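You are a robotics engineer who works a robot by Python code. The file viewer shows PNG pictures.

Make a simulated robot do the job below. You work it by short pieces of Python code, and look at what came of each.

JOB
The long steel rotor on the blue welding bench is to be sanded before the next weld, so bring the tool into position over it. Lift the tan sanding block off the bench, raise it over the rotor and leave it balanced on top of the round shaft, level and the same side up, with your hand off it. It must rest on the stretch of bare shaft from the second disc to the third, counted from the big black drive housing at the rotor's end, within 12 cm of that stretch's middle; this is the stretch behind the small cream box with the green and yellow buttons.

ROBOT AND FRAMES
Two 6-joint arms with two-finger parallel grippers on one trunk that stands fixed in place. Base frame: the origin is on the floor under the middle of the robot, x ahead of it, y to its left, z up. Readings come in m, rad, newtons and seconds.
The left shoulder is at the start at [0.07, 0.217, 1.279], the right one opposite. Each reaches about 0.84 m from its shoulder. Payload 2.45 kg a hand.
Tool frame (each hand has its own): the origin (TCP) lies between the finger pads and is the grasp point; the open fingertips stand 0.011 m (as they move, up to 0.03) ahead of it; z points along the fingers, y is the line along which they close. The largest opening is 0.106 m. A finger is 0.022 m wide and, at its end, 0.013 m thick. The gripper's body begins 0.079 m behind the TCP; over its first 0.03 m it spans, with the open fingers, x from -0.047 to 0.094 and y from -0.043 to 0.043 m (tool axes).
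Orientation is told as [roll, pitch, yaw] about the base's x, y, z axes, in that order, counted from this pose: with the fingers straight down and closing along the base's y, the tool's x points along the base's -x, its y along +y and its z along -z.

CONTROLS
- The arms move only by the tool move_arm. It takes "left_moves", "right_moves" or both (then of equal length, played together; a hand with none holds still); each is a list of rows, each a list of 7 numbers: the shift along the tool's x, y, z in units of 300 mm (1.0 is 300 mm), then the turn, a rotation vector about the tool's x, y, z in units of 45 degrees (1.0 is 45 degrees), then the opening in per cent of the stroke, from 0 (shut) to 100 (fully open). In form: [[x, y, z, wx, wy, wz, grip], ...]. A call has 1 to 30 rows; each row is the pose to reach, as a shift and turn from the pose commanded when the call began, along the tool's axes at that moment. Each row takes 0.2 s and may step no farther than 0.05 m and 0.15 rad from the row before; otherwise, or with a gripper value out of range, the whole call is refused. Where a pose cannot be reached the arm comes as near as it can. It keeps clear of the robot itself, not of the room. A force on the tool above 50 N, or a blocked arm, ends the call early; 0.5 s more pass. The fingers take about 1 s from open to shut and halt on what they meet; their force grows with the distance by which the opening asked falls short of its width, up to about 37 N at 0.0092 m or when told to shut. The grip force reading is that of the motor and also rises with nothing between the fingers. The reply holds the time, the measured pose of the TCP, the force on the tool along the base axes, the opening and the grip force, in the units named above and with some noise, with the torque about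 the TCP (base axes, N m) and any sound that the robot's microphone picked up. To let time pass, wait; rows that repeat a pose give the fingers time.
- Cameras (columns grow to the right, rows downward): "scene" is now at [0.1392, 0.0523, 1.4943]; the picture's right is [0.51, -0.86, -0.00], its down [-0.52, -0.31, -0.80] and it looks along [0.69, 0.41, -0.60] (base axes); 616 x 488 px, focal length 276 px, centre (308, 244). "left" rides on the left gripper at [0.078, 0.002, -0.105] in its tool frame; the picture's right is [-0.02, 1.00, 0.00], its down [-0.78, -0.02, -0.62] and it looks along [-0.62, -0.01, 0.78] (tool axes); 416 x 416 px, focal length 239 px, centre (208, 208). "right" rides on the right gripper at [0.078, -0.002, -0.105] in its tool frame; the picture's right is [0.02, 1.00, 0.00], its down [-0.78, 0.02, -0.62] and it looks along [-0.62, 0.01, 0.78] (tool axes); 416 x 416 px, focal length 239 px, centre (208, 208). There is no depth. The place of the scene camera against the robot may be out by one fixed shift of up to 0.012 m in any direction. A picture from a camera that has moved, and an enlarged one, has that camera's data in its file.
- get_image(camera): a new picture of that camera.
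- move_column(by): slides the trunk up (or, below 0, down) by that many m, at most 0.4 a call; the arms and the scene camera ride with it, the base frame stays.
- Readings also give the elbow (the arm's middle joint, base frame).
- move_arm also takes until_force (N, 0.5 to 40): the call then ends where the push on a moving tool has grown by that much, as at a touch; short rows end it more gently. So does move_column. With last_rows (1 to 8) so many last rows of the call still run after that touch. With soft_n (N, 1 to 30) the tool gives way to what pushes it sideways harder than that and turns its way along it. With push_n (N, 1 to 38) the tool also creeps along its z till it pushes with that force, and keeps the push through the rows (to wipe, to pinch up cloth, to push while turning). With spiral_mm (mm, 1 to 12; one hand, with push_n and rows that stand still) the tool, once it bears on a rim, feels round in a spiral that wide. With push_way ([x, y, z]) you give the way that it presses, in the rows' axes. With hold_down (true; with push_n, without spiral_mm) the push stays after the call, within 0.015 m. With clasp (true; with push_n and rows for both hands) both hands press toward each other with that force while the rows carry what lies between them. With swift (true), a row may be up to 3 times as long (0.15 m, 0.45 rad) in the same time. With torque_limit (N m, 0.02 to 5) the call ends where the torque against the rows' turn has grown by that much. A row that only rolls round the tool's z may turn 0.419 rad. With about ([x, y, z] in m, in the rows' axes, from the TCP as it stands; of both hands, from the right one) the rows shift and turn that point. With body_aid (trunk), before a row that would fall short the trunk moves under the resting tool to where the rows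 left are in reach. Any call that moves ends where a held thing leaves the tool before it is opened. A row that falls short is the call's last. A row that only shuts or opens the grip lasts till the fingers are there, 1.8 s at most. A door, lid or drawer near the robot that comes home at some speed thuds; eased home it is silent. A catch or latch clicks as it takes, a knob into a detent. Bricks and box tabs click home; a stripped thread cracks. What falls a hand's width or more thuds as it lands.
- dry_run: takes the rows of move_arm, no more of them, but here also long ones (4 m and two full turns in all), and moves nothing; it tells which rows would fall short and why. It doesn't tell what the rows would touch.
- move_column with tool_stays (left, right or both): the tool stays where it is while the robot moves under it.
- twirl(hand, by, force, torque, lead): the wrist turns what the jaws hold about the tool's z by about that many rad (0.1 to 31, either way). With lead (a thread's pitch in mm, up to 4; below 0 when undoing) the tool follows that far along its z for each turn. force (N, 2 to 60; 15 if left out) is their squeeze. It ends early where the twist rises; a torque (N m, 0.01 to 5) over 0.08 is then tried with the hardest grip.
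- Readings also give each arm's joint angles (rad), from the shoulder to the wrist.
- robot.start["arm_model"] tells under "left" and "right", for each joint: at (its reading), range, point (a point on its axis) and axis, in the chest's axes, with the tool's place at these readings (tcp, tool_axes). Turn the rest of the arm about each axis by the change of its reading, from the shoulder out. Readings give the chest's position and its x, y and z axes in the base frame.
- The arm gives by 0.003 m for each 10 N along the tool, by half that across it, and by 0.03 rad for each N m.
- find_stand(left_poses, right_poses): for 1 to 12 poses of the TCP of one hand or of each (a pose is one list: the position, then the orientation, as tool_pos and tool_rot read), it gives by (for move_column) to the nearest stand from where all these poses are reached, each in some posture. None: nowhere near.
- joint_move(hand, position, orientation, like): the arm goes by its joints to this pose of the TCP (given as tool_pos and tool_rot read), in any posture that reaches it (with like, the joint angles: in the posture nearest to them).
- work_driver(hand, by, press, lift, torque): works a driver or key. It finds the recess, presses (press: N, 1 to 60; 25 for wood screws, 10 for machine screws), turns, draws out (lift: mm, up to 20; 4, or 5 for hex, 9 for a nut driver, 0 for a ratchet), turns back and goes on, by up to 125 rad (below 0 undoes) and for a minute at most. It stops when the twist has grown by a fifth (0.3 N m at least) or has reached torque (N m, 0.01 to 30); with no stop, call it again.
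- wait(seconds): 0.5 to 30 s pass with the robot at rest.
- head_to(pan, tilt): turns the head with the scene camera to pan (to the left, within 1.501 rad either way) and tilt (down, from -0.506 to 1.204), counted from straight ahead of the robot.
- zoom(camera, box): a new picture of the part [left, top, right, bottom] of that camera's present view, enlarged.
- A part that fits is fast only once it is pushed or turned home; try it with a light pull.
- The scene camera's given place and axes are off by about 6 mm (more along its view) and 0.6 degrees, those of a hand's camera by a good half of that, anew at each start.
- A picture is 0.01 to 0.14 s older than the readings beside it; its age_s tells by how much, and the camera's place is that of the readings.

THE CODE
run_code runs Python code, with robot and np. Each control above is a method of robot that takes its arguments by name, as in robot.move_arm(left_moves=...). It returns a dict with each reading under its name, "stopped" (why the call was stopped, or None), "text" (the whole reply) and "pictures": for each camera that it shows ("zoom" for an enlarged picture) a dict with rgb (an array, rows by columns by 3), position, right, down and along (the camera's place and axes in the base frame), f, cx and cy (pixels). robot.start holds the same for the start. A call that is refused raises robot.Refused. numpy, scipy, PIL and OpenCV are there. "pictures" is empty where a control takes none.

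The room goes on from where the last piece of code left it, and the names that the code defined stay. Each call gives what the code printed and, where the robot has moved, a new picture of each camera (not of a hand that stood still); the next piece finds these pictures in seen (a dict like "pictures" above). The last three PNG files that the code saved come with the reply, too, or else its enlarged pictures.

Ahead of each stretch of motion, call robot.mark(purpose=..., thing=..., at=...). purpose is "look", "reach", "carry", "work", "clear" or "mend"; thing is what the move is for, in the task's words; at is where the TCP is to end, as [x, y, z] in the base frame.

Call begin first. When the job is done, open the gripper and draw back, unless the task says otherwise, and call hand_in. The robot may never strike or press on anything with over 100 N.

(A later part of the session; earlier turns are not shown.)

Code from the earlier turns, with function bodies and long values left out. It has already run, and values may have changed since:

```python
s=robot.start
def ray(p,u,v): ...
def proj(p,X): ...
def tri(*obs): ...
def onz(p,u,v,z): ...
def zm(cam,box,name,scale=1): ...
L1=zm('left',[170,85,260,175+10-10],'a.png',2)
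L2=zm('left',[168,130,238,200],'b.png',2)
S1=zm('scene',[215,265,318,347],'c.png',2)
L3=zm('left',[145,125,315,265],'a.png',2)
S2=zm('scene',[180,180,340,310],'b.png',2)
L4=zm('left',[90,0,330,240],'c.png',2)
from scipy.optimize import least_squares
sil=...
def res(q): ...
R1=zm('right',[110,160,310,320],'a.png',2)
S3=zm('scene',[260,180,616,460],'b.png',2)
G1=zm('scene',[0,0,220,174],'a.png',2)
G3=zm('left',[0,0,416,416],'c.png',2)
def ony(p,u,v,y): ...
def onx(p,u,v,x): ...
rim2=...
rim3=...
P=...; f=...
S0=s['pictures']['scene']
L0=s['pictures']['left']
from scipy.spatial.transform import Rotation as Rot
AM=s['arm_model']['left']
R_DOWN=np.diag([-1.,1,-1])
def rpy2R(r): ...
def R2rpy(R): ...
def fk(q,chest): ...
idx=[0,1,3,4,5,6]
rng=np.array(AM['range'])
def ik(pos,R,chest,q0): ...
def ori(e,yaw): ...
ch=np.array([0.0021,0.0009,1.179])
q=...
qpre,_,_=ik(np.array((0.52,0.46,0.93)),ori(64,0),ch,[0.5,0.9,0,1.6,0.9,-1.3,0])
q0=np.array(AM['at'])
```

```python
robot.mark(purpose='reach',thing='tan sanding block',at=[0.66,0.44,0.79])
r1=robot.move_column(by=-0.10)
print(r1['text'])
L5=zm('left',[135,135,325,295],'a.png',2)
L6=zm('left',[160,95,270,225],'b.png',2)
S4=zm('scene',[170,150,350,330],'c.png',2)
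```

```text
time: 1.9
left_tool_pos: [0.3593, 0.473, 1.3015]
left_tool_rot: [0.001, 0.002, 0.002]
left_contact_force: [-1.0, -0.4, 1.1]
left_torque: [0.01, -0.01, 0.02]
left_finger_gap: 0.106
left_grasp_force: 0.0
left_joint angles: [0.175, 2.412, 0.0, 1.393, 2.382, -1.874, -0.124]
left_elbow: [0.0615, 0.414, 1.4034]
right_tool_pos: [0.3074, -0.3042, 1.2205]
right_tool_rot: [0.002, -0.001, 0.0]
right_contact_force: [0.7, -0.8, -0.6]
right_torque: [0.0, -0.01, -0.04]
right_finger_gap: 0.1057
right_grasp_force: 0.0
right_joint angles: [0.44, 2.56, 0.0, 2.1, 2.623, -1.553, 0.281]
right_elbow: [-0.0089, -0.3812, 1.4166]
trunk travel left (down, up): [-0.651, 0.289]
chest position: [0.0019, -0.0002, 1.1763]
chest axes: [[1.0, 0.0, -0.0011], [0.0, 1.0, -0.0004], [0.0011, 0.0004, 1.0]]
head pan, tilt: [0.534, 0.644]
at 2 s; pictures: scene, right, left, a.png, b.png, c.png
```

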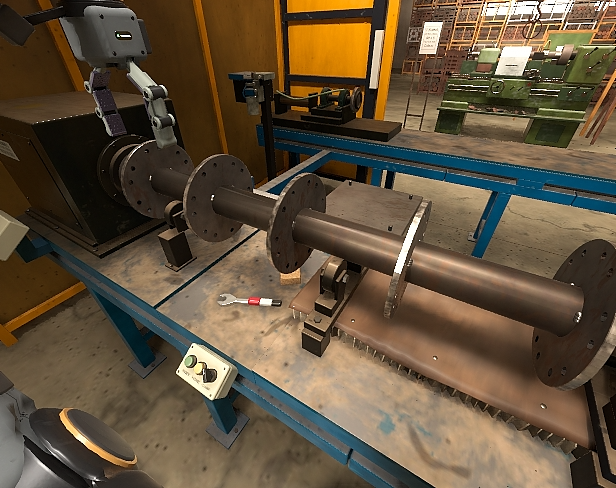

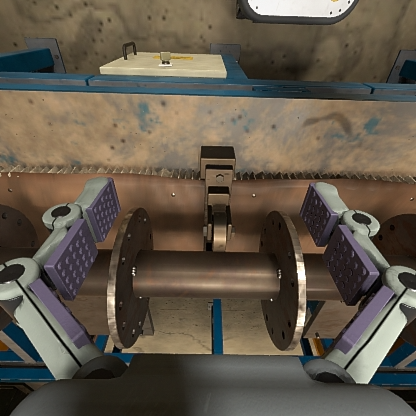

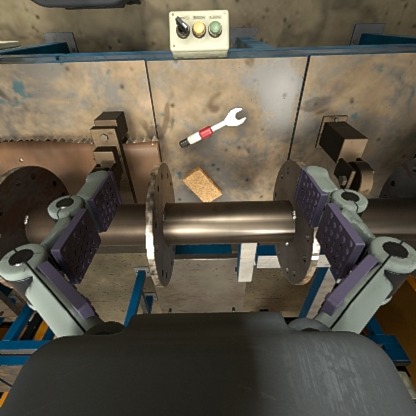

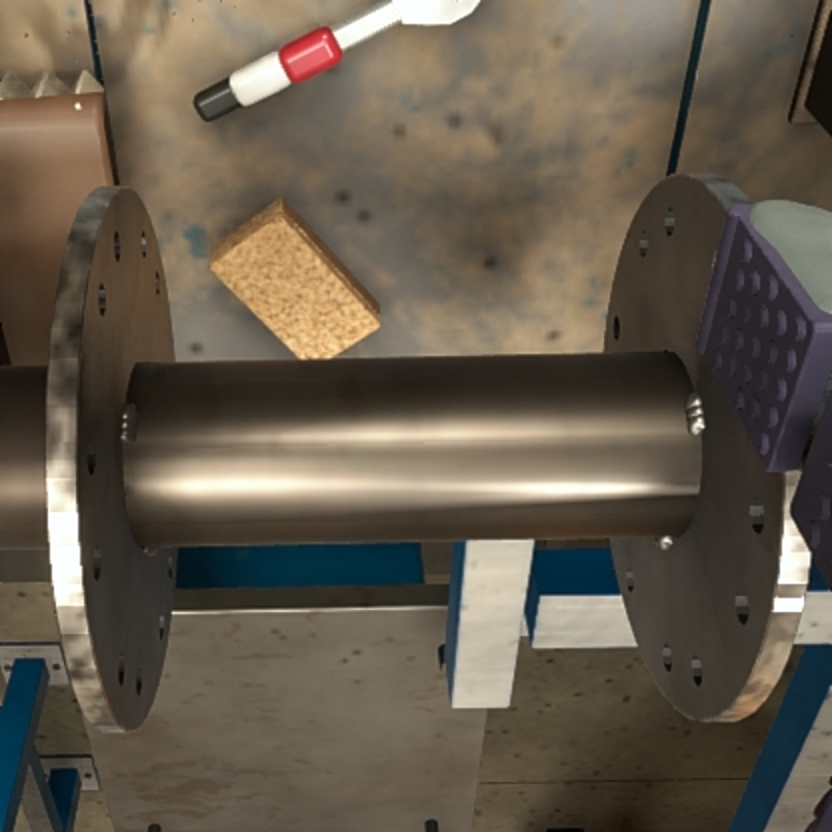

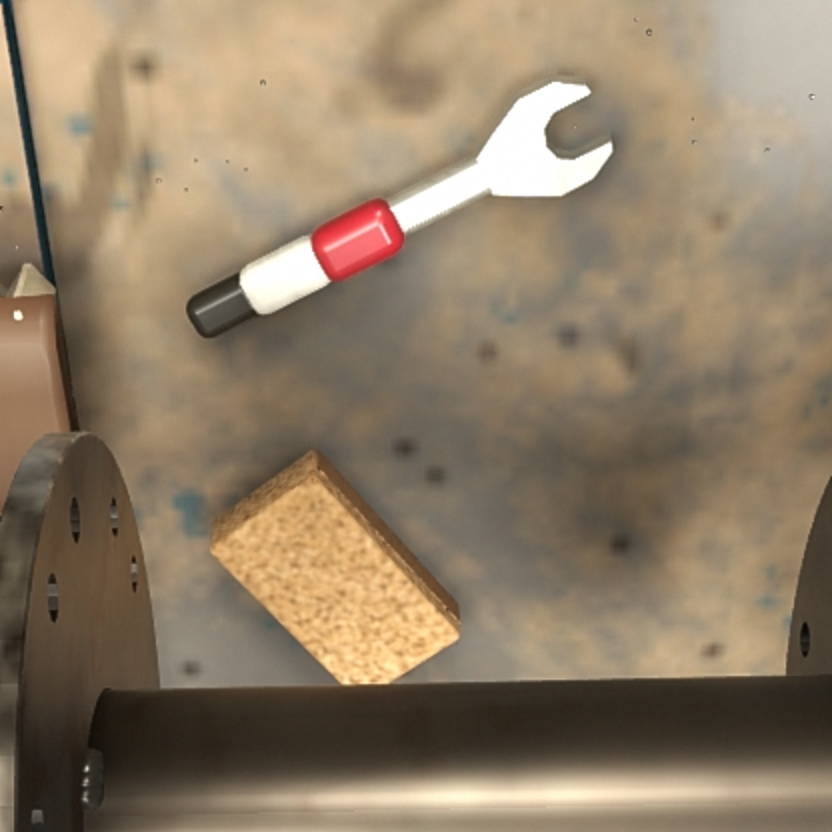

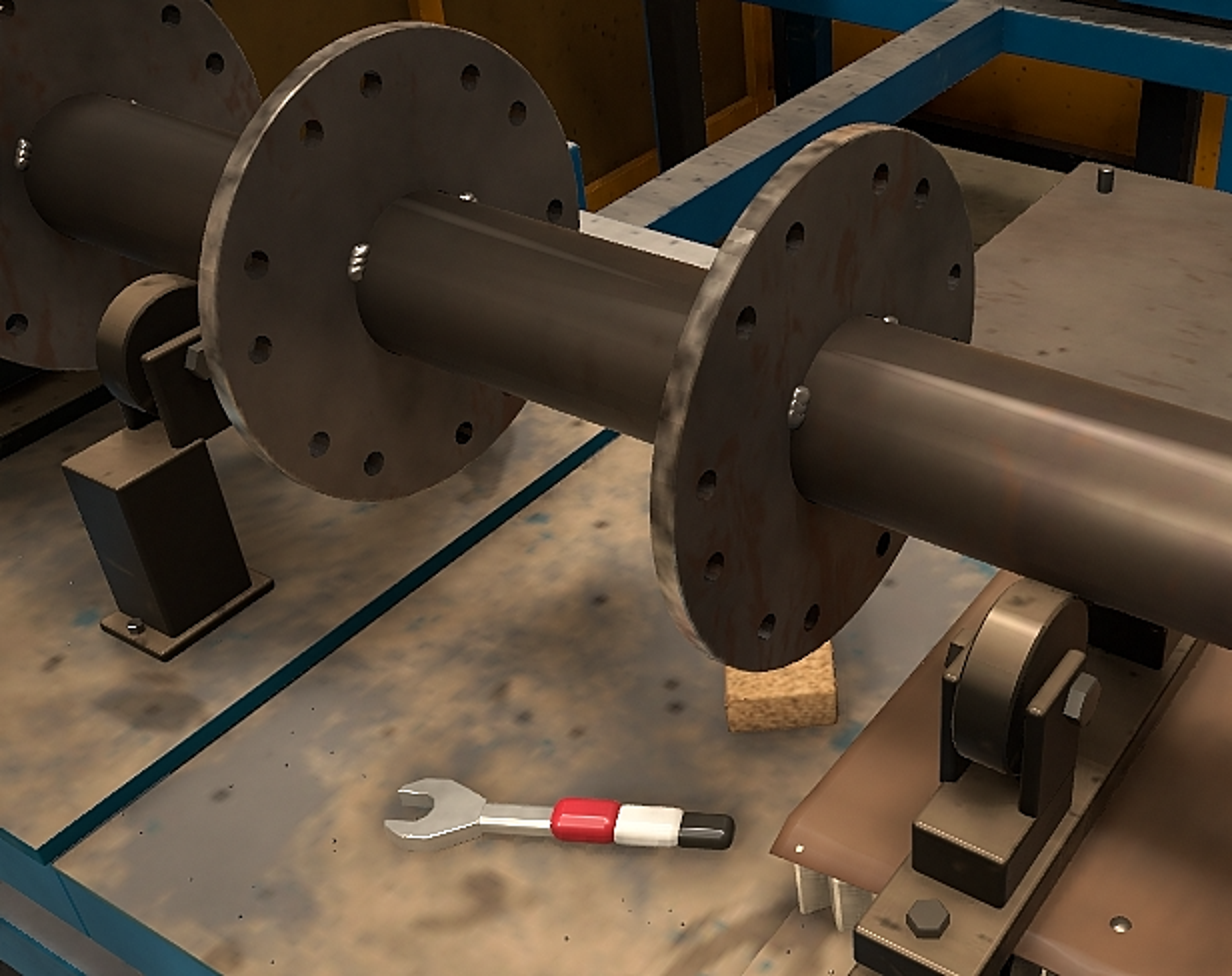

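```python
L7=zm('left',[168,150,238,220],'a.png',2)
ch=np.array(r1['chest position'])
P1=np.array([0.525,0.465,0.92]);O1=ori(62,0)
qpre,err,m=ik(P1,O1,ch,[0.5,0.9,0,1.6,0.9,-1.3,0]);print(qpre,err,m)
r2=robot.joint_move(hand='left',position=P1.tolist(),orientation=R2rpy(O1).tolist(),like=qpre.tolist())
print(r2['text'])
L8=zm('left',[0,0,416,416],'b.png',2)
S5=zm('scene',[60,130,380,384],'c.png',2)
```

```text
[ 0.025   1.2791  0.      1.7786  1.1897 -1.1773  0.2156] 1.1257869989249202e-14 0.7346581183306435
time: 5.2
left_tool_pos: [0.5256, 0.4646, 0.92]
left_tool_rot: [0.002, -0.485, -0.002]
left_contact_force: [0.2, -0.4, -0.5]
left_torque: [-0.03, -0.03, -0.01]
left_finger_gap: 0.106
left_grasp_force: 0.0
left_joint angles: [0.019, 1.285, 0.0, 1.787, 1.187, -1.175, 0.225]
left_elbow: [0.1015, 0.5012, 1.0939]
right_tool_pos: [0.3072, -0.3031, 1.2186]
right_tool_rot: [0.002, -0.001, 0.0]
right_contact_force: [-0.8, -0.2, 0.4]
right_torque: [0.03, 0.0, -0.01]
right_finger_gap: 0.1057
right_grasp_force: 0.1
right_joint angles: [0.442, 2.562, 0.0, 2.103, 2.625, -1.553, 0.281]
right_elbow: [-0.0085, -0.3796, 1.4188]
trunk travel left (down, up): [-0.651, 0.289]
chest position: [0.0015, 0.0008, 1.1772]
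chest axes: [[1.0, 0.0, -0.0017], [0.0, 1.0, -0.0006], [0.0017, 0.0006, 1.0]]
head pan, tilt: [0.534, 0.644]
at 5 s; pictures: scene, left, a.png, b.png, c.png
```

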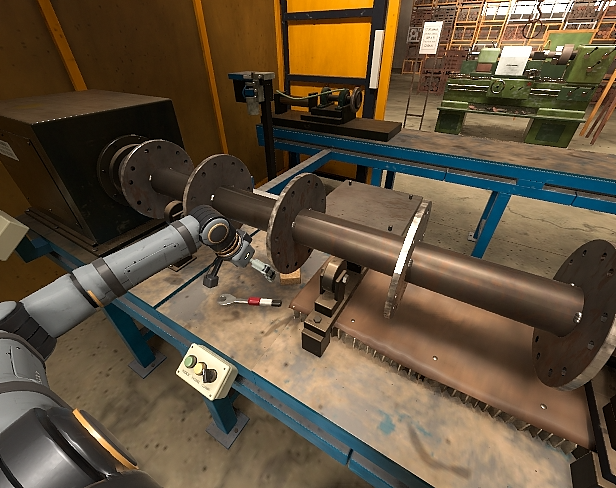

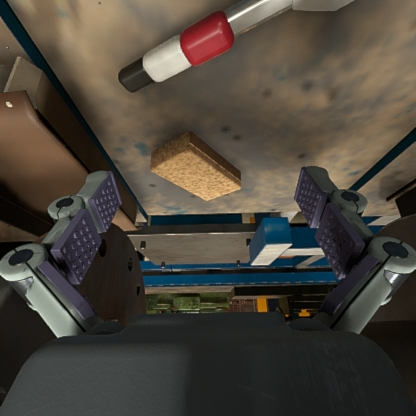

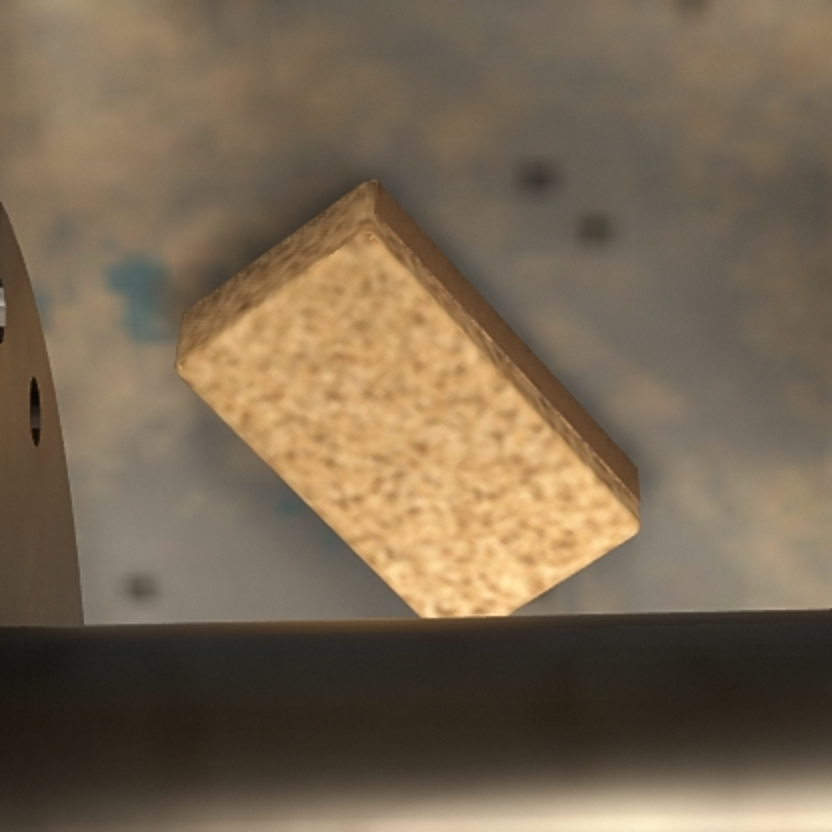

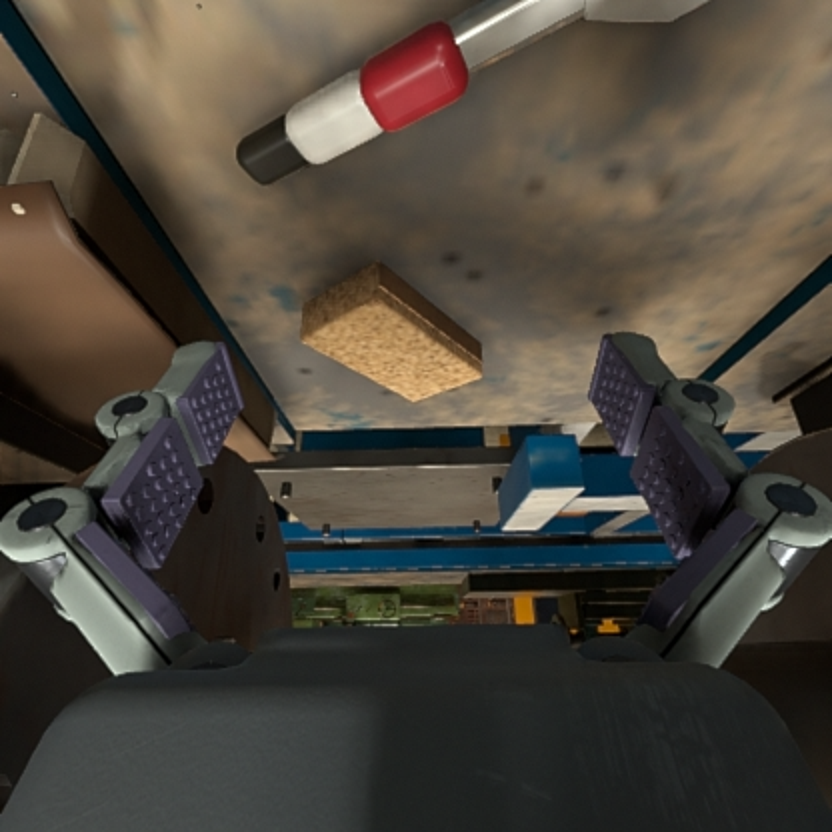

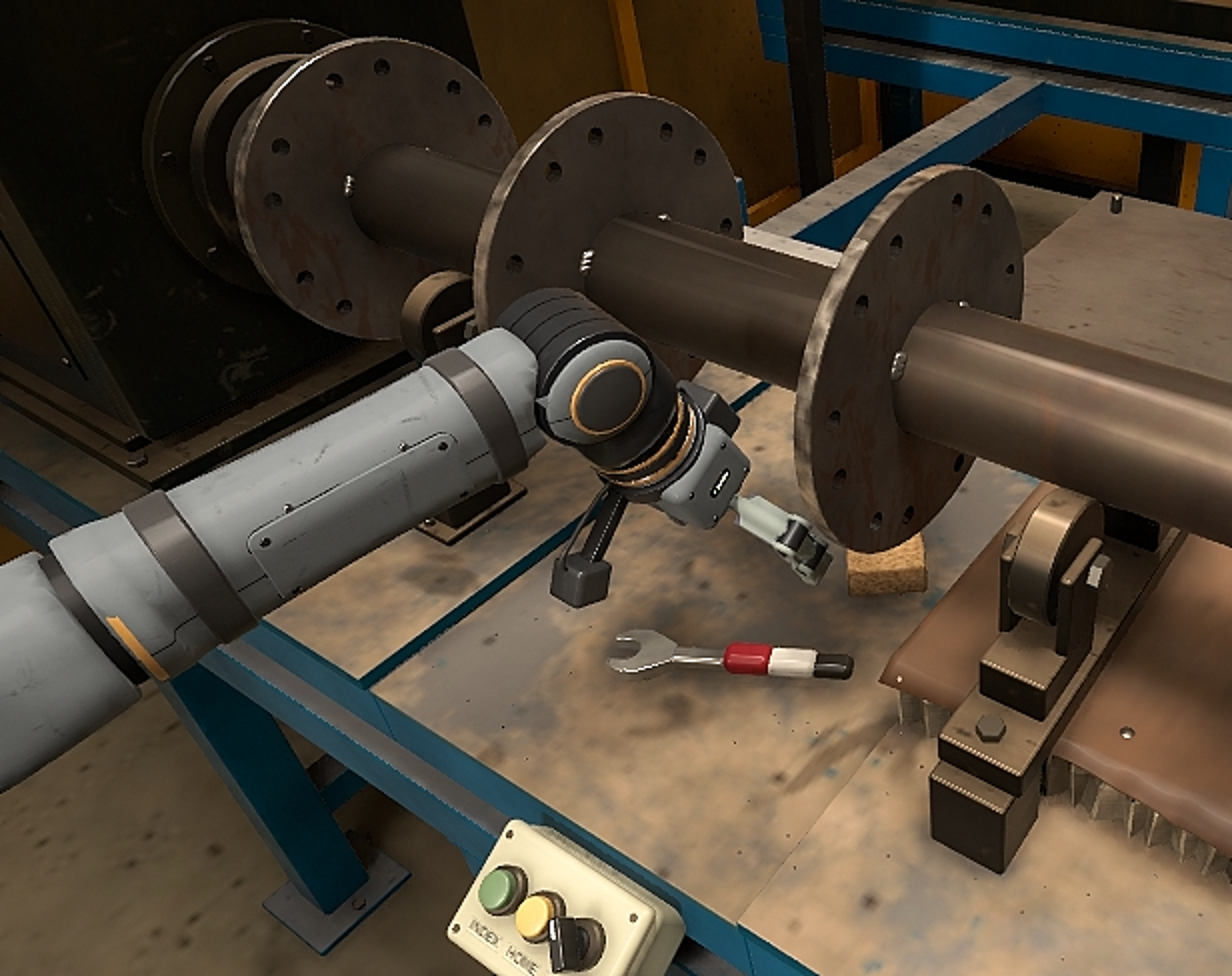

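```python
L9=zm('left',[140,110,255,225],'a.png',2)
L10=zm('left',[0,0,170,170],'b.png',2)
S6=zm('scene',[180,195,310,298],'c.png',2)
```

```text
at 5 s; pictures: a.png, b.png, c.png
```

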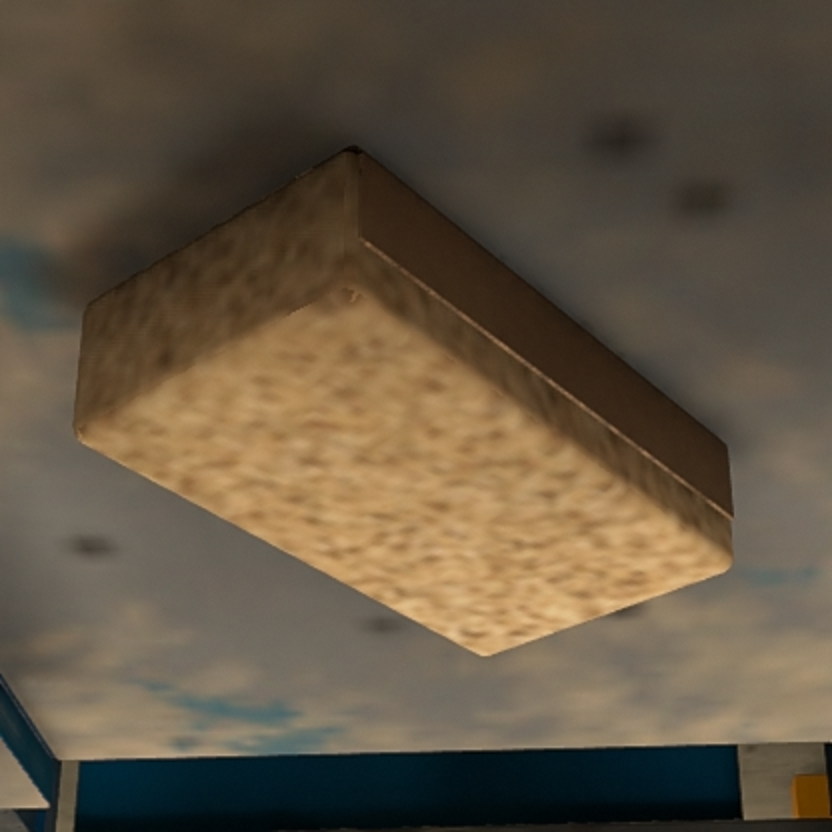

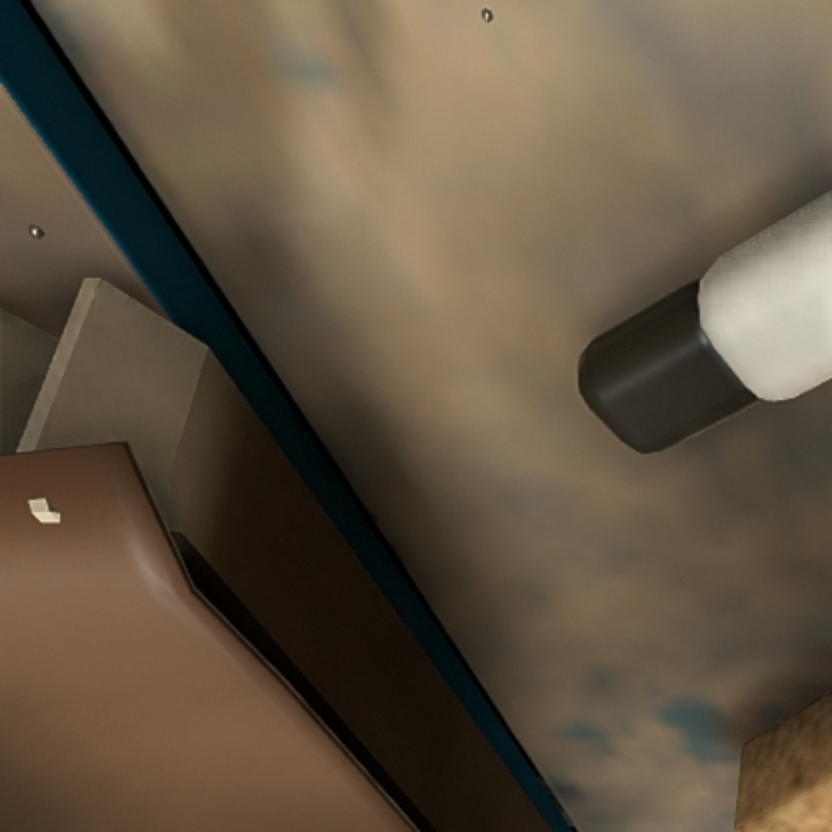

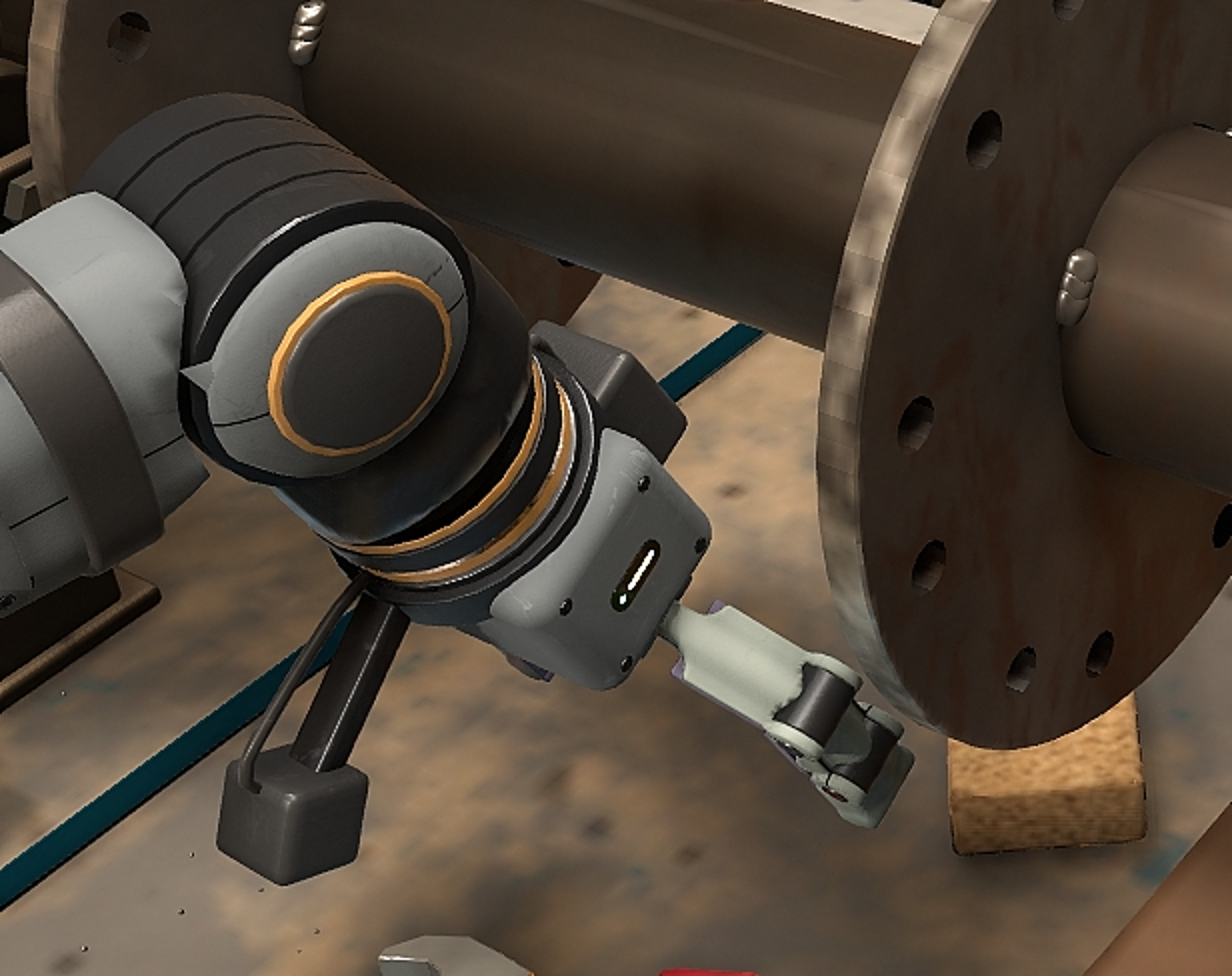

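```python
ST={}
def reg(st,*ps):
    for p in ps: p['st']=st
    ST.setdefault(st,len(ST))
reg('L0',L0,L1,L2,L3,L4,G3);reg('L1',L5,L6,L7);reg('L2',L8,L9,L10);reg('S0',S0,S1,S2,S3,G1);reg('S1',S4);reg('S2',S5,S6)
for p in (L1,L2,L3,L8,L9,L10): print(np.array(p['position']),np.array(p['along']))
PTS={ # name:(height above bench or None, obs)
'sp1':(0.0005,[(L1,209.5,112),(S1,484,955),(L6,263,82),(S4,567,938)]),
'sp2':(0.0005,[(L1,702,46),(S1,6,739),(L6,648.5,32),(S4,334,841)]),
'sp3':(0.0005,[(L1,762,189),(S1,63,596),(L6,694.5,142),(S6,317,931)]),
'sp4':(0.0005,[(L1,188,227),(S1,598,871),(L6,246,169)]),
'sp5':(0.0005,[(L1,76,241),(S1,720,923),(L6,158.5,180)]),
'sp6':(0.0005,[(L1,110.5,252),(S1,651,919),(L6,186,189),(L10,487,15)]),
'sp7':(0.0005,[(S1,961.5,933.5),(L6,16.5,247),(L10,36,232)]),
'spot1':(0,[(L1,392,598),(S1,700,441),(L7,538,176),(L9,618,137),(S4,675,707)]),
'spot2':(0,[(L1,432,636),(S1,690,391),(L7,594,228),(L9,701,197),(S4,670,683)]),
'spot3':(0,[(L1,673,729),(S1,541,201),(L6,620,544),(L8,604,311),(S4,600,600)]),
'spot4':(0,[(L7,140,587),(L9,92,545)]),
'cop':(None,[(L3,68,93),(S1,958,782),(L6,18,315),(L10,44,511),(S4,800,849)]),
'copc':(None,[(L3,91,79),(S1,897,790),(L6,54,294),(L10,127,442),(S4,770,853)]),
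'weld':(None,[(L3,666,372),(S2,314,367),(L5,696,414),(S4,358,262)]),
'h1':(None,[(L3,645,193),(S2,262,597),(L5,669,222),(S4,318,444)]),
'h0':(None,[(L3,623,222),(S2,330,612),(L5,644,245),(S4,373,463)]),
'h4':(None,[(L3,716,447),(S2,258,216),(L5,757,519),(S4,312,132)]),
'h5':(None,[(L3,705,543),(S2,331,147),(L5,741,609),(S4,371,83)]),
'h6':(None,[(L3,669,620),(S2,455,122),(L5,697,671),(S4,470,77)]),
'h7':(None,[(L3,645,620),(S2,514,156),(L5,667,658),(S4,517,113)]),
}
SIL=sil+[(L5,180,362.5),(L5,400,357.5),(L5,600,352.5),(L5,200,545),(L5,400,541.5),(L5,500,539.5),(S4,590,232),(S4,700,265),(S4,540,405),(S4,640,440),(L7,60,625),(L7,800,610)]
# block silhouette edges: (pic,u,v,corner1,corner2) corners as signs (long, wide, up)
A_=(-1,1);B_=(-1,-1);C_=(1,1);D_=(1,-1)
def E(a,za,b,zb): return (np.array([*a,za]),np.array([*b,zb]))
BE=[(L9,150,480,E(B_,1,D_,1)),(L9,420,622,E(B_,1,D_,1)),(L9,530,642,E(D_,1,C_,1)),(L9,700,582,E(D_,1,C_,1)),(L9,79,370,E(B_,1,B_,-1)),(L9,733,540,E(C_,1,C_,-1)),(L9,130,279,E(A_,-1,B_,-1)),(L9,300,176,E(A_,-1,B_,-1)),(L9,420,197,E(A_,-1,C_,-1)),(L9,690,414,E(A_,-1,C_,-1)),
(L7,220,416,E(B_,1,D_,1)),(L7,390,584,E(B_,1,D_,1)),(L7,570,579,E(D_,1,C_,1)),(L7,179,340,E(B_,1,B_,-1)),(L7,640,512,E(C_,1,C_,-1)),(L7,280,243,E(A_,-1,B_,-1)),(L7,500,315,E(A_,-1,C_,-1)),
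(S1,807,465,E(A_,1,A_,-1)),(S1,1034,440,E(B_,1,B_,-1)),(S1,920,491,E(A_,-1,B_,-1))]
def corr(p,X):
    k=p['st'][0];e=X[k];st=X['st'][ST[p['st']]] if p['st'] in ST and ST[p['st']]<len(X['st']) else np.zeros(6)
    M=np.array([p['right'],p['down'],p['along']]).T
    M2=M@Rot.from_rotvec(e[3:]+st[3:]).as_matrix()
    q=dict(p);q['position']=np.array(p['position'])+M@(e[:3]+st[:3]);q['right'],q['down'],q['along']=M2.T
    return q
def unpack(x):
    X={'L':x[:6],'S':x[6:12],'zb':x[12],'sh':x[13:17],'blk':x[17:23]};n=23
    X['st']=x[n:n+6*len(ST)].reshape(-1,6);n+=6*len(ST)
    X['pts']=dict(zip(PTS,x[n:].reshape(-1,3)));return X
RE=0.002
def edge_res(q,u,v,ed,c,Rb,dims):
    o,d=ray(q,u,v);h=np.array(dims)/2-RE
    a=c+Rb@(ed[0]*h);b=c+Rb@(ed[1]*h)
    n=np.cross(d,b-a);n/=np.linalg.norm(n)
    if n@(a-c)<0:n=-n
    return (n@(o-a)-RE)/np.linalg.norm((a+b)/2-o)
def sh_res(q,u,v,sh):
    c=np.array([sh[0],0.5,sh[1]]);a=np.array([sh[3],1,0])
    o,d=ray(q,u,v);n=np.cross(d,a);n/=np.linalg.norm(n);return (abs(n@(o-c))-sh[2])/np.linalg.norm(o-c)
def BA(x):
    X=unpack(x);r=[];cache={}
    def C(p):
        if id(p) not in cache: cache[id(p)]=corr(p,X)
        return cache[id(p)]
    r+=list(X['L']/np.array([.002,.002,.003,.004,.004,.004]))+list(X['S']/np.array([.007,.007,.009,.007,.007,.007]))
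    r+=list((X['st']/np.array([.0005]*3+[.001]*3)).ravel())
    for k,(h,obs) in PTS.items():
        P=X['pts'][k]
        if h is not None: r.append((P[2]-X['zb']-h)/0.0004)
        for p,u,v in obs: r+=list((proj(C(p),P)-[u,v])/1.5)
    for p,u,v in SIL: r.append(sh_res(C(p),u,v,X['sh'])*p['f']/1.5)
    b=X['blk'];c=np.array([b[0],b[1],X['zb']+b[5]/2]);Rb=Rot.from_euler('z',b[2]).as_matrix()
    for p,u,v,ed in BE: r.append(edge_res(C(p),u,v,ed,c,Rb,b[3:])*p['f']/2)
    return np.array(r)
def runBA():
    x0=np.r_[np.zeros(12),0.764,0.64,1.0,0.046,0,0.687,0.448,0.66,0.11,0.065,0.027,np.zeros(6*len(ST)),np.concatenate([tri(*o)[0] for h,o in PTS.values()])]
    f=least_squares(BA,x0,x_scale=0.002,loss='soft_l1');X=unpack(f.x)
    sd=unpack(np.sqrt(np.diag(np.linalg.inv(f.jac.T@f.jac))))
    print('rms',np.sqrt(np.mean(f.fun**2)),'max',np.abs(f.fun).max())
    for k in ('L','S','zb','sh','blk'): print(k,X[k],'+-',sd[k])
    return X,f
X,f=runBA()
for k,v in X['pts'].items(): print(k,v)
print(X['st'])
```

```text
[0.2828 0.4739 1.5053] [ 0.6214 -0.0127 -0.7833]
[0.2828 0.4739 1.5053] [ 0.6214 -0.0127 -0.7833]
[0.2828 0.4739 1.5053] [ 0.6214 -0.0127 -0.7833]
[0.4086 0.466  0.9751] [ 0.9149 -0.0122 -0.4034]
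[0.4086 0.466  0.9751] [ 0.9149 -0.0122 -0.4034]
[0.4086 0.466  0.9751] [ 0.9149 -0.0122 -0.4034]
rms 2.868507514081241 max 32.3959005443751
L [-0.0003  0.0007 -0.0014 -0.0012  0.0009  0.0058] +- [0.002  0.002  0.0026 0.0021 0.0021 0.0042]
S [-0.0052 -0.0035 -0.0064  0.009  -0.0095  0.0011] +- [0.0034 0.0029 0.0036 0.0028 0.004  0.0036]
zb 0.7927392282316741 +- 0.002173396530261064
sh [0.6223 1.0289 0.0446 0.0003] +- [0.0027 0.0024 0.0003 0.0057]
blk [0.6725 0.4522 0.6427 0.1097 0.0621 0.0286] +- [0.0025 0.0022 0.007  0.0007 0.0005 0.0005]
sp1 [0.4535 0.4309 0.7932]
sp2 [0.4389 0.5778 0.7932]
sp3 [0.48   0.5994 0.7931]
sp4 [0.4865 0.4219 0.7931]
sp5 [0.4899 0.3868 0.7932]
sp6 [0.4933 0.3979 0.7932]
sp7 [0.5107 0.3288 0.8062]
spot1 [0.6118 0.484  0.7928]
spot2 [0.626  0.4978 0.7928]
spot3 [0.6651 0.5846 0.7927]
spot4 [0.7322 0.3762 0.7926]
cop [0.521  0.3351 0.8484]
copc [0.5153 0.3488 0.8428]
weld [0.5835 0.6351 1.053 ]
h1 [0.5337 0.6362 0.9702]
h0 [0.5638 0.6364 0.9405]
h4 [0.5756 0.6366 1.1242]
h5 [0.6163 0.6366 1.135 ]
h6 [0.6811 0.6368 1.1172]
h7 [0.7109 0.6367 1.0878]
[[ 0.0004 -0.0002 -0.      0.0006  0.0008 -0.0003]
 [-0.0006  0.0004  0.0001 -0.0007 -0.0005  0.0003]
 [ 0.0001 -0.0001 -0.0001 -0.     -0.0001  0.0003]
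 [ 0.     -0.     -0.0001  0.0001 -0.0001 -0.0002]
 [ 0.      0.      0.0001 -0.0001  0.0002  0.0002]
 [-0.     -0.     -0.      0.0001 -0.0002  0.    ]]
at 5 s; pictures: none, as the robot has not moved
```

```python
for k,(h,obs) in PTS.items():
    lo=[o for o in obs if o[0]['st'][0]=='L']
    print(k,[(o[0]['st'],(proj(corr(o[0],X),X['pts'][k])-o[1:]).round(1).tolist()) for o in obs],'| left only',tri(*lo)[0], (tri(*[o for o in obs if o[0]['st'][0]=='S'])[0] if sum(o[0]['st'][0]=='S' for o in obs)>1 else ''))
print([round(sh_res(corr(p,X),u,v,X['sh'])*p['f'],1) for p,u,v in SIL])
b=X['blk'];c=np.array([b[0],b[1],X['zb']+b[5]/2]);Rb=Rot.from_euler('z',b[2]).as_matrix()
print([round(edge_res(corr(p,X),u,v,ed,c,Rb,b[3:])*p['f'],1) for p,u,v,ed in BE])
```

```text
sp1 [('L0', [-0.3, 0.1]), ('S0', [-0.4, -0.3]), ('L1', [-0.6, 0.3]), ('S1', [-0.5, 0.2])] | left only [0.465  0.4259 0.7453] [0.4524 0.4118 0.7938]
sp2 [('L0', [-0.9, -0.0]), ('S0', [-0.3, -0.1]), ('L1', [0.3, 0.0]), ('S1', [-0.1, -0.6])] | left only [0.4393 0.5768 0.7853] [0.4415 0.5603 0.7868]
sp3 [('L0', [-0.8, 0.4]), ('S0', [-0.7, -0.6]), ('L1', [-0.2, -0.5]), ('S2', [-0.1, -0.1])] | left only [0.4784 0.5974 0.7925] [0.4819 0.5804 0.7874]
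sp4 [('L0', [-0.7, -0.5]), ('S0', [-0.6, -1.0]), ('L1', [-0.4, 0.3])] | left only [0.4993 0.4168 0.7487] 
sp5 [('L0', [-0.4, 0.1]), ('S0', [-0.4, -0.0]), ('L1', [-0.0, 0.3])] | left only [0.5024 0.3796 0.7511] 
sp6 [('L0', [1.5, -0.7]), ('S0', [40.5, -26.6]), ('L1', [1.0, -1.0]), ('L2', [-0.5, -0.3])] | left only [0.4948 0.3955 0.7887] 
sp7 [('S0', [1.2, 1.0]), ('L1', [0.1, -0.2]), ('L2', [0.7, -0.4])] | left only [0.5101 0.3291 0.8072] 
spot1 [('L0', [0.2, -0.1]), ('S0', [-0.2, 1.4]), ('L1', [-0.1, 0.6]), ('L2', [0.2, 0.1]), ('S1', [0.3, -0.0])] | left only [0.6095 0.4829 0.794 ] [0.613  0.4676 0.7854]
spot2 [('L0', [0.1, -1.0]), ('S0', [1.1, 0.3]), ('L1', [0.8, -0.6]), ('L2', [0.2, 0.8]), ('S1', [1.3, 1.2])] | left only [0.6244 0.4966 0.7931] [0.6201 0.4755 0.7947]
spot3 [('L0', [-0.0, 0.0]), ('S0', [-0.1, -0.2]), ('L1', [0.1, -0.4]), ('L2', [-1.1, 0.4]), ('S1', [-0.5, -0.2])] | left only [0.6627 0.5832 0.7925] [0.6651 0.5652 0.7856]
spot4 [('L1', [0.8, -0.2]), ('L2', [-0.6, 0.5])] | left only [0.7291 0.3771 0.7939] 
cop [('L0', [0.4, 0.8]), ('S0', [0.0, 0.8]), ('L1', [0.0, -0.7]), ('L2', [0.0, 0.3]), ('S1', [-0.2, -0.3])] | left only [0.5215 0.3339 0.8472] [0.5214 0.3204 0.8436]
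copc [('L0', [1.4, 0.7]), ('S0', [0.2, -0.2]), ('L1', [-0.4, -0.6]), ('L2', [-0.1, -0.0]), ('S1', [-0.1, 0.2])] | left only [0.5159 0.3473 0.8412] [0.5133 0.3321 0.842 ]
weld [('L0', [1.0, -0.6]), ('S0', [-0.3, 0.5]), ('L1', [-0.8, 0.7]), ('S1', [0.5, -0.4])] | left only [0.5848 0.6359 1.0474] [0.5886 0.622  1.0405]
h1 [('L0', [-0.2, 0.7]), ('S0', [-0.9, 0.5]), ('L1', [-0.0, 0.0]), ('S1', [0.4, -0.1])] | left only [0.5319 0.6349 0.9689] [0.5374 0.6205 0.9601]
h0 [('L0', [0.5, 0.7]), ('S0', [-0.5, 0.4]), ('L1', [-0.6, -0.5]), ('S1', [0.4, -0.4])] | left only [0.5596 0.6338 0.9435] [0.5679 0.6214 0.9294]
h4 [('L0', [0.5, 3.5]), ('S0', [-0.6, 0.2]), ('L1', [-1.1, -0.7]), ('S1', [-0.2, 0.2])] | left only [0.5683 0.6334 1.1281] [0.5801 0.6226 1.1123]
h5 [('L0', [0.2, -0.9]), ('S0', [0.4, -0.7]), ('L1', [-0.0, 0.1]), ('S1', [-0.0, 0.1])] | left only [0.6189 0.6384 1.1293] [0.6192 0.6214 1.1234]
h6 [('L0', [0.6, 0.1]), ('S0', [0.1, -0.1]), ('L1', [-0.7, -0.0]), ('S1', [-0.2, 0.1])] | left only [0.6821 0.6379 1.1129] [0.6846 0.6221 1.1049]
h7 [('L0', [0.2, 0.2]), ('S0', [0.1, 1.0]), ('L1', [-0.1, 0.1]), ('S1', [-0.2, -0.8])] | left only [0.7131 0.6382 1.0822] [0.7195 0.6269 1.0721]
[np.float64(-0.1), np.float64(-0.3), np.float64(0.1), np.float64(0.1), np.float64(1.0), np.float64(0.7), np.float64(-0.2), np.float64(-1.0), np.float64(0.0), np.float64(-1.5), np.float64(-0.9), np.float64(-0.5), np.float64(0.4), np.float64(-0.9), np.float64(-0.7), np.float64(-0.8), np.float64(2.2), np.float64(1.0), np.float64(0.9), np.float64(0.2), np.float64(0.4), np.float64(0.1)]
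[np.float64(0.1), np.float64(-0.9), np.float64(0.5), np.float64(0.7), np.float64(1.5), np.float64(-2.1), np.float64(-2.0), np.float64(-0.9), np.float64(-0.1), np.float64(0.6), np.float64(-0.8), np.float64(-2.0), np.float64(1.0), np.float64(0.9), np.float64(-1.6), np.float64(0.3), np.float64(1.6), np.float64(1.1), np.float64(1.3), np.float64(0.2)]
at 5 s; pictures: none, as the robot has not moved
```

```python
PTS['sp6'][1][1]=(S1,694,893)
X,f=runBA()
C=lambda p:corr(p,X)
def ctri(*obs): return tri(*[(C(p),u,v) for p,u,v in obs])
print('weld disc3 +y',onz(C(L3),123,382,1.053),onz(C(L5),128,423,1.053))
sh=X['sh']
for y in (0.6366,):
    P=np.array([ony(C(S2),*q,y) for q in rim2]);print('disc2 R',np.hypot(P[:,0]-sh[0],P[:,2]-sh[1]))
for y in (0.36,0.365,0.37,0.375):
    P=np.array([ony(C(S2),*q,y) for q in rim3])
    print('disc3',y,least_squares(lambda q:np.hypot(P[:,0]-q[0],P[:,2]-q[1])-q[2],[0.64,1,0.13]).x)
print('wrench end',ctri((L1,122,428),(S1,820,718)))
print('wrench red',ctri((L1,332,320),(S1,520,695),(L8,415,78)))
print('red far silhouette at z .81',onz(C(L8),430,115,0.81),onz(C(L1),350,353,0.81))
print('red far silhouette at z .815',onz(C(L8),430,115,0.815),onz(C(L1),350,353,0.815))
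print('copper edge',onz(C(L10),190,585,0.85),onz(C(L10),400,815,0.85),ony(C(L10),190,585,0.349),ony(C(L10),400,815,0.349))
b=X['blk'];Rb=Rot.from_euler('z',b[2]).as_matrix()
for n,sg in dict(A=A_,B=B_,C=C_,D=D_).items(): print(n,np.array([b[0],b[1],0])+Rb@np.array([sg[0]*b[3]/2,sg[1]*b[4]/2,0]))
# gripper features in the tool frame from two scene views
def intool(p,r):
    q=C(p);R=rpy2R(r['left_tool_rot']);t=np.array(r['left_tool_pos'])
    q['position']=R.T@(q['position']-t)
    for k in ('right','down','along'): q[k]=R.T@q[k]
    return q
Ga=intool(G1,s);Gb=intool(S6,r2);Gc=intool(L8,r2)
for n,a,bb in [('scr1',(573,100),(566,606)),('scr2',(746,109),(644,483)),('scr3',(646,307),(627,664)),('scr4',(803,300),(700,544)),('tip+x',(900,836),(872,828)),('tip-x',(993,808),(914,756)),('bump',(855,305),(688,422)),('camcorner',(135,266),(284,885)),('cam2',(202,170),(360,855))]:
    print(n,*tri((Ga,*a),(Gb,*bb)))
print('knuckle1',tri((Ga,822,536),(Gc,42,513)),'knuckle2',tri((Ga,871,696),(Gc,129,404)))
print('tip pad +y',tri((Ga,632,766),(Gc,603,336)),tri((Ga,714,748),(Gc,588,402)))
# wrist hub: point on the wrist axis
q=np.array(r2['left_joint angles']);p_,R_,pts=fk(q,np.array(r2['chest position']))
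ax=R_@Rot.from_euler('z',q[6]).as_matrix()@np.array([0,1,0]);print(p_,pts[5],ax)
for w in (0,0.04,0.05,0.06,0.07): print(w,proj(C(S6),pts[5]-w*ax))
print(S6['f'],np.linalg.norm(pts[5]-S6['position']))
```

```text
rms 2.0701636079619536 max 32.65901435825849
L [-0.0003  0.0006 -0.0013 -0.0011  0.0011  0.0064] +- [0.002  0.0019 0.0026 0.0021 0.0021 0.0042]
S [-0.0064 -0.004  -0.0066  0.0083 -0.0083  0.0015] +- [0.0034 0.0029 0.0036 0.0028 0.004  0.0036]
zb 0.7926531440393652 +- 0.0021565038197292274
sh [0.6221 1.0291 0.0446 0.0011] +- [0.0027 0.0024 0.0003 0.0058]
blk [0.6724 0.4523 0.6422 0.1097 0.0621 0.0286] +- [0.0025 0.0022 0.0071 0.0007 0.0005 0.0005]
weld disc3 +y [0.5822 0.3831 1.053 ] [0.5815 0.3838 1.053 ]
disc2 R [0.1278 0.1282 0.1266 0.1262 0.1274 0.1272 0.1287 0.128  0.1296 0.1281
 0.1274 0.1286 0.1275]
disc3 0.36 [0.6066 1.0462 0.125 ]
disc3 0.365 [0.6144 1.0388 0.1271]
disc3 0.37 [0.6222 1.0313 0.1292]
disc3 0.375 [0.63   1.0238 0.1312]
wrench end (array([0.5467, 0.3969, 0.8011]), [0.0003717050014439465, 0.00037170500144386657])
wrench red (array([0.5125, 0.4665, 0.8026]), [0.0006158627647158034, 0.0002696562823747101, 0.0005987249921970656])
red far silhouette at z .81 [0.52   0.4716 0.81  ] [0.521  0.4717 0.81  ]
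red far silhouette at z .815 [0.5166 0.4714 0.815 ] [0.5193 0.4717 0.815 ]
copper edge [0.533  0.3473 0.85  ] [0.5916 0.3477 0.85  ] [0.5312 0.349  0.8519] [0.5896 0.349  0.8514]
A [0.6099 0.4443 0.    ]
B [0.6471 0.3946 0.    ]
C [0.6978 0.51   0.    ]
D [0.7349 0.4603 0.    ]
scr1 [ 0.0175 -0.0406 -0.1218] [0.0006223523026081654, 0.0006223523026081669]
scr2 [-0.0165 -0.0407 -0.1218] [0.0006291657796782068, 0.0006291657796782229]
scr3 [ 0.0177 -0.041  -0.0899] [0.0007630669297925718, 0.000763066929792565]
scr4 [-0.0164 -0.0408 -0.09  ] [0.0006902569672384201, 0.000690256967238419]
tip+x [ 0.0125 -0.0642  0.0124] [0.0006550860447369351, 0.0006550860447368974]
tip-x [-0.0109 -0.0656  0.0117] [0.0005685733776952109, 0.0005685733776952414]
bump [-0.045  -0.0165 -0.0879] [0.000551146289857426, 0.000551146289857468]
camcorner [ 0.0919 -0.0022 -0.0993] [0.008999470954439088, 0.008999470954439075]
cam2 [ 0.0813 -0.0246 -0.1118] [0.006503782040211485, 0.006503782040211481]
knuckle1 (array([ 0.0124, -0.0676, -0.0492]), [0.0013886851201981227, 0.001388685120198123]) knuckle2 (array([ 0.0125, -0.0666, -0.0175]), [0.0016624248945902127, 0.0016624248945902084])
tip pad +y (array([0.0111, 0.0521, 0.0129]), [0.0005564458982681419, 0.0005564458982681243]) (array([-0.0121,  0.0528,  0.0135]), [0.0002757121051875051, 0.0002757121051875108])
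[0.5237 0.4646 0.9209] [0.422  0.4638 1.1126] [0.1967 0.9744 0.1084]
0 [249.6381 277.2042]
0.04 [361.8935 367.1253]
0.05 [391.2556 390.6455]
0.06 [421.1661 414.605 ]
0.07 [451.6405 439.0163]
2613.2 0.5728636029637055
at 5 s; pictures: none, as the robot has not moved
```

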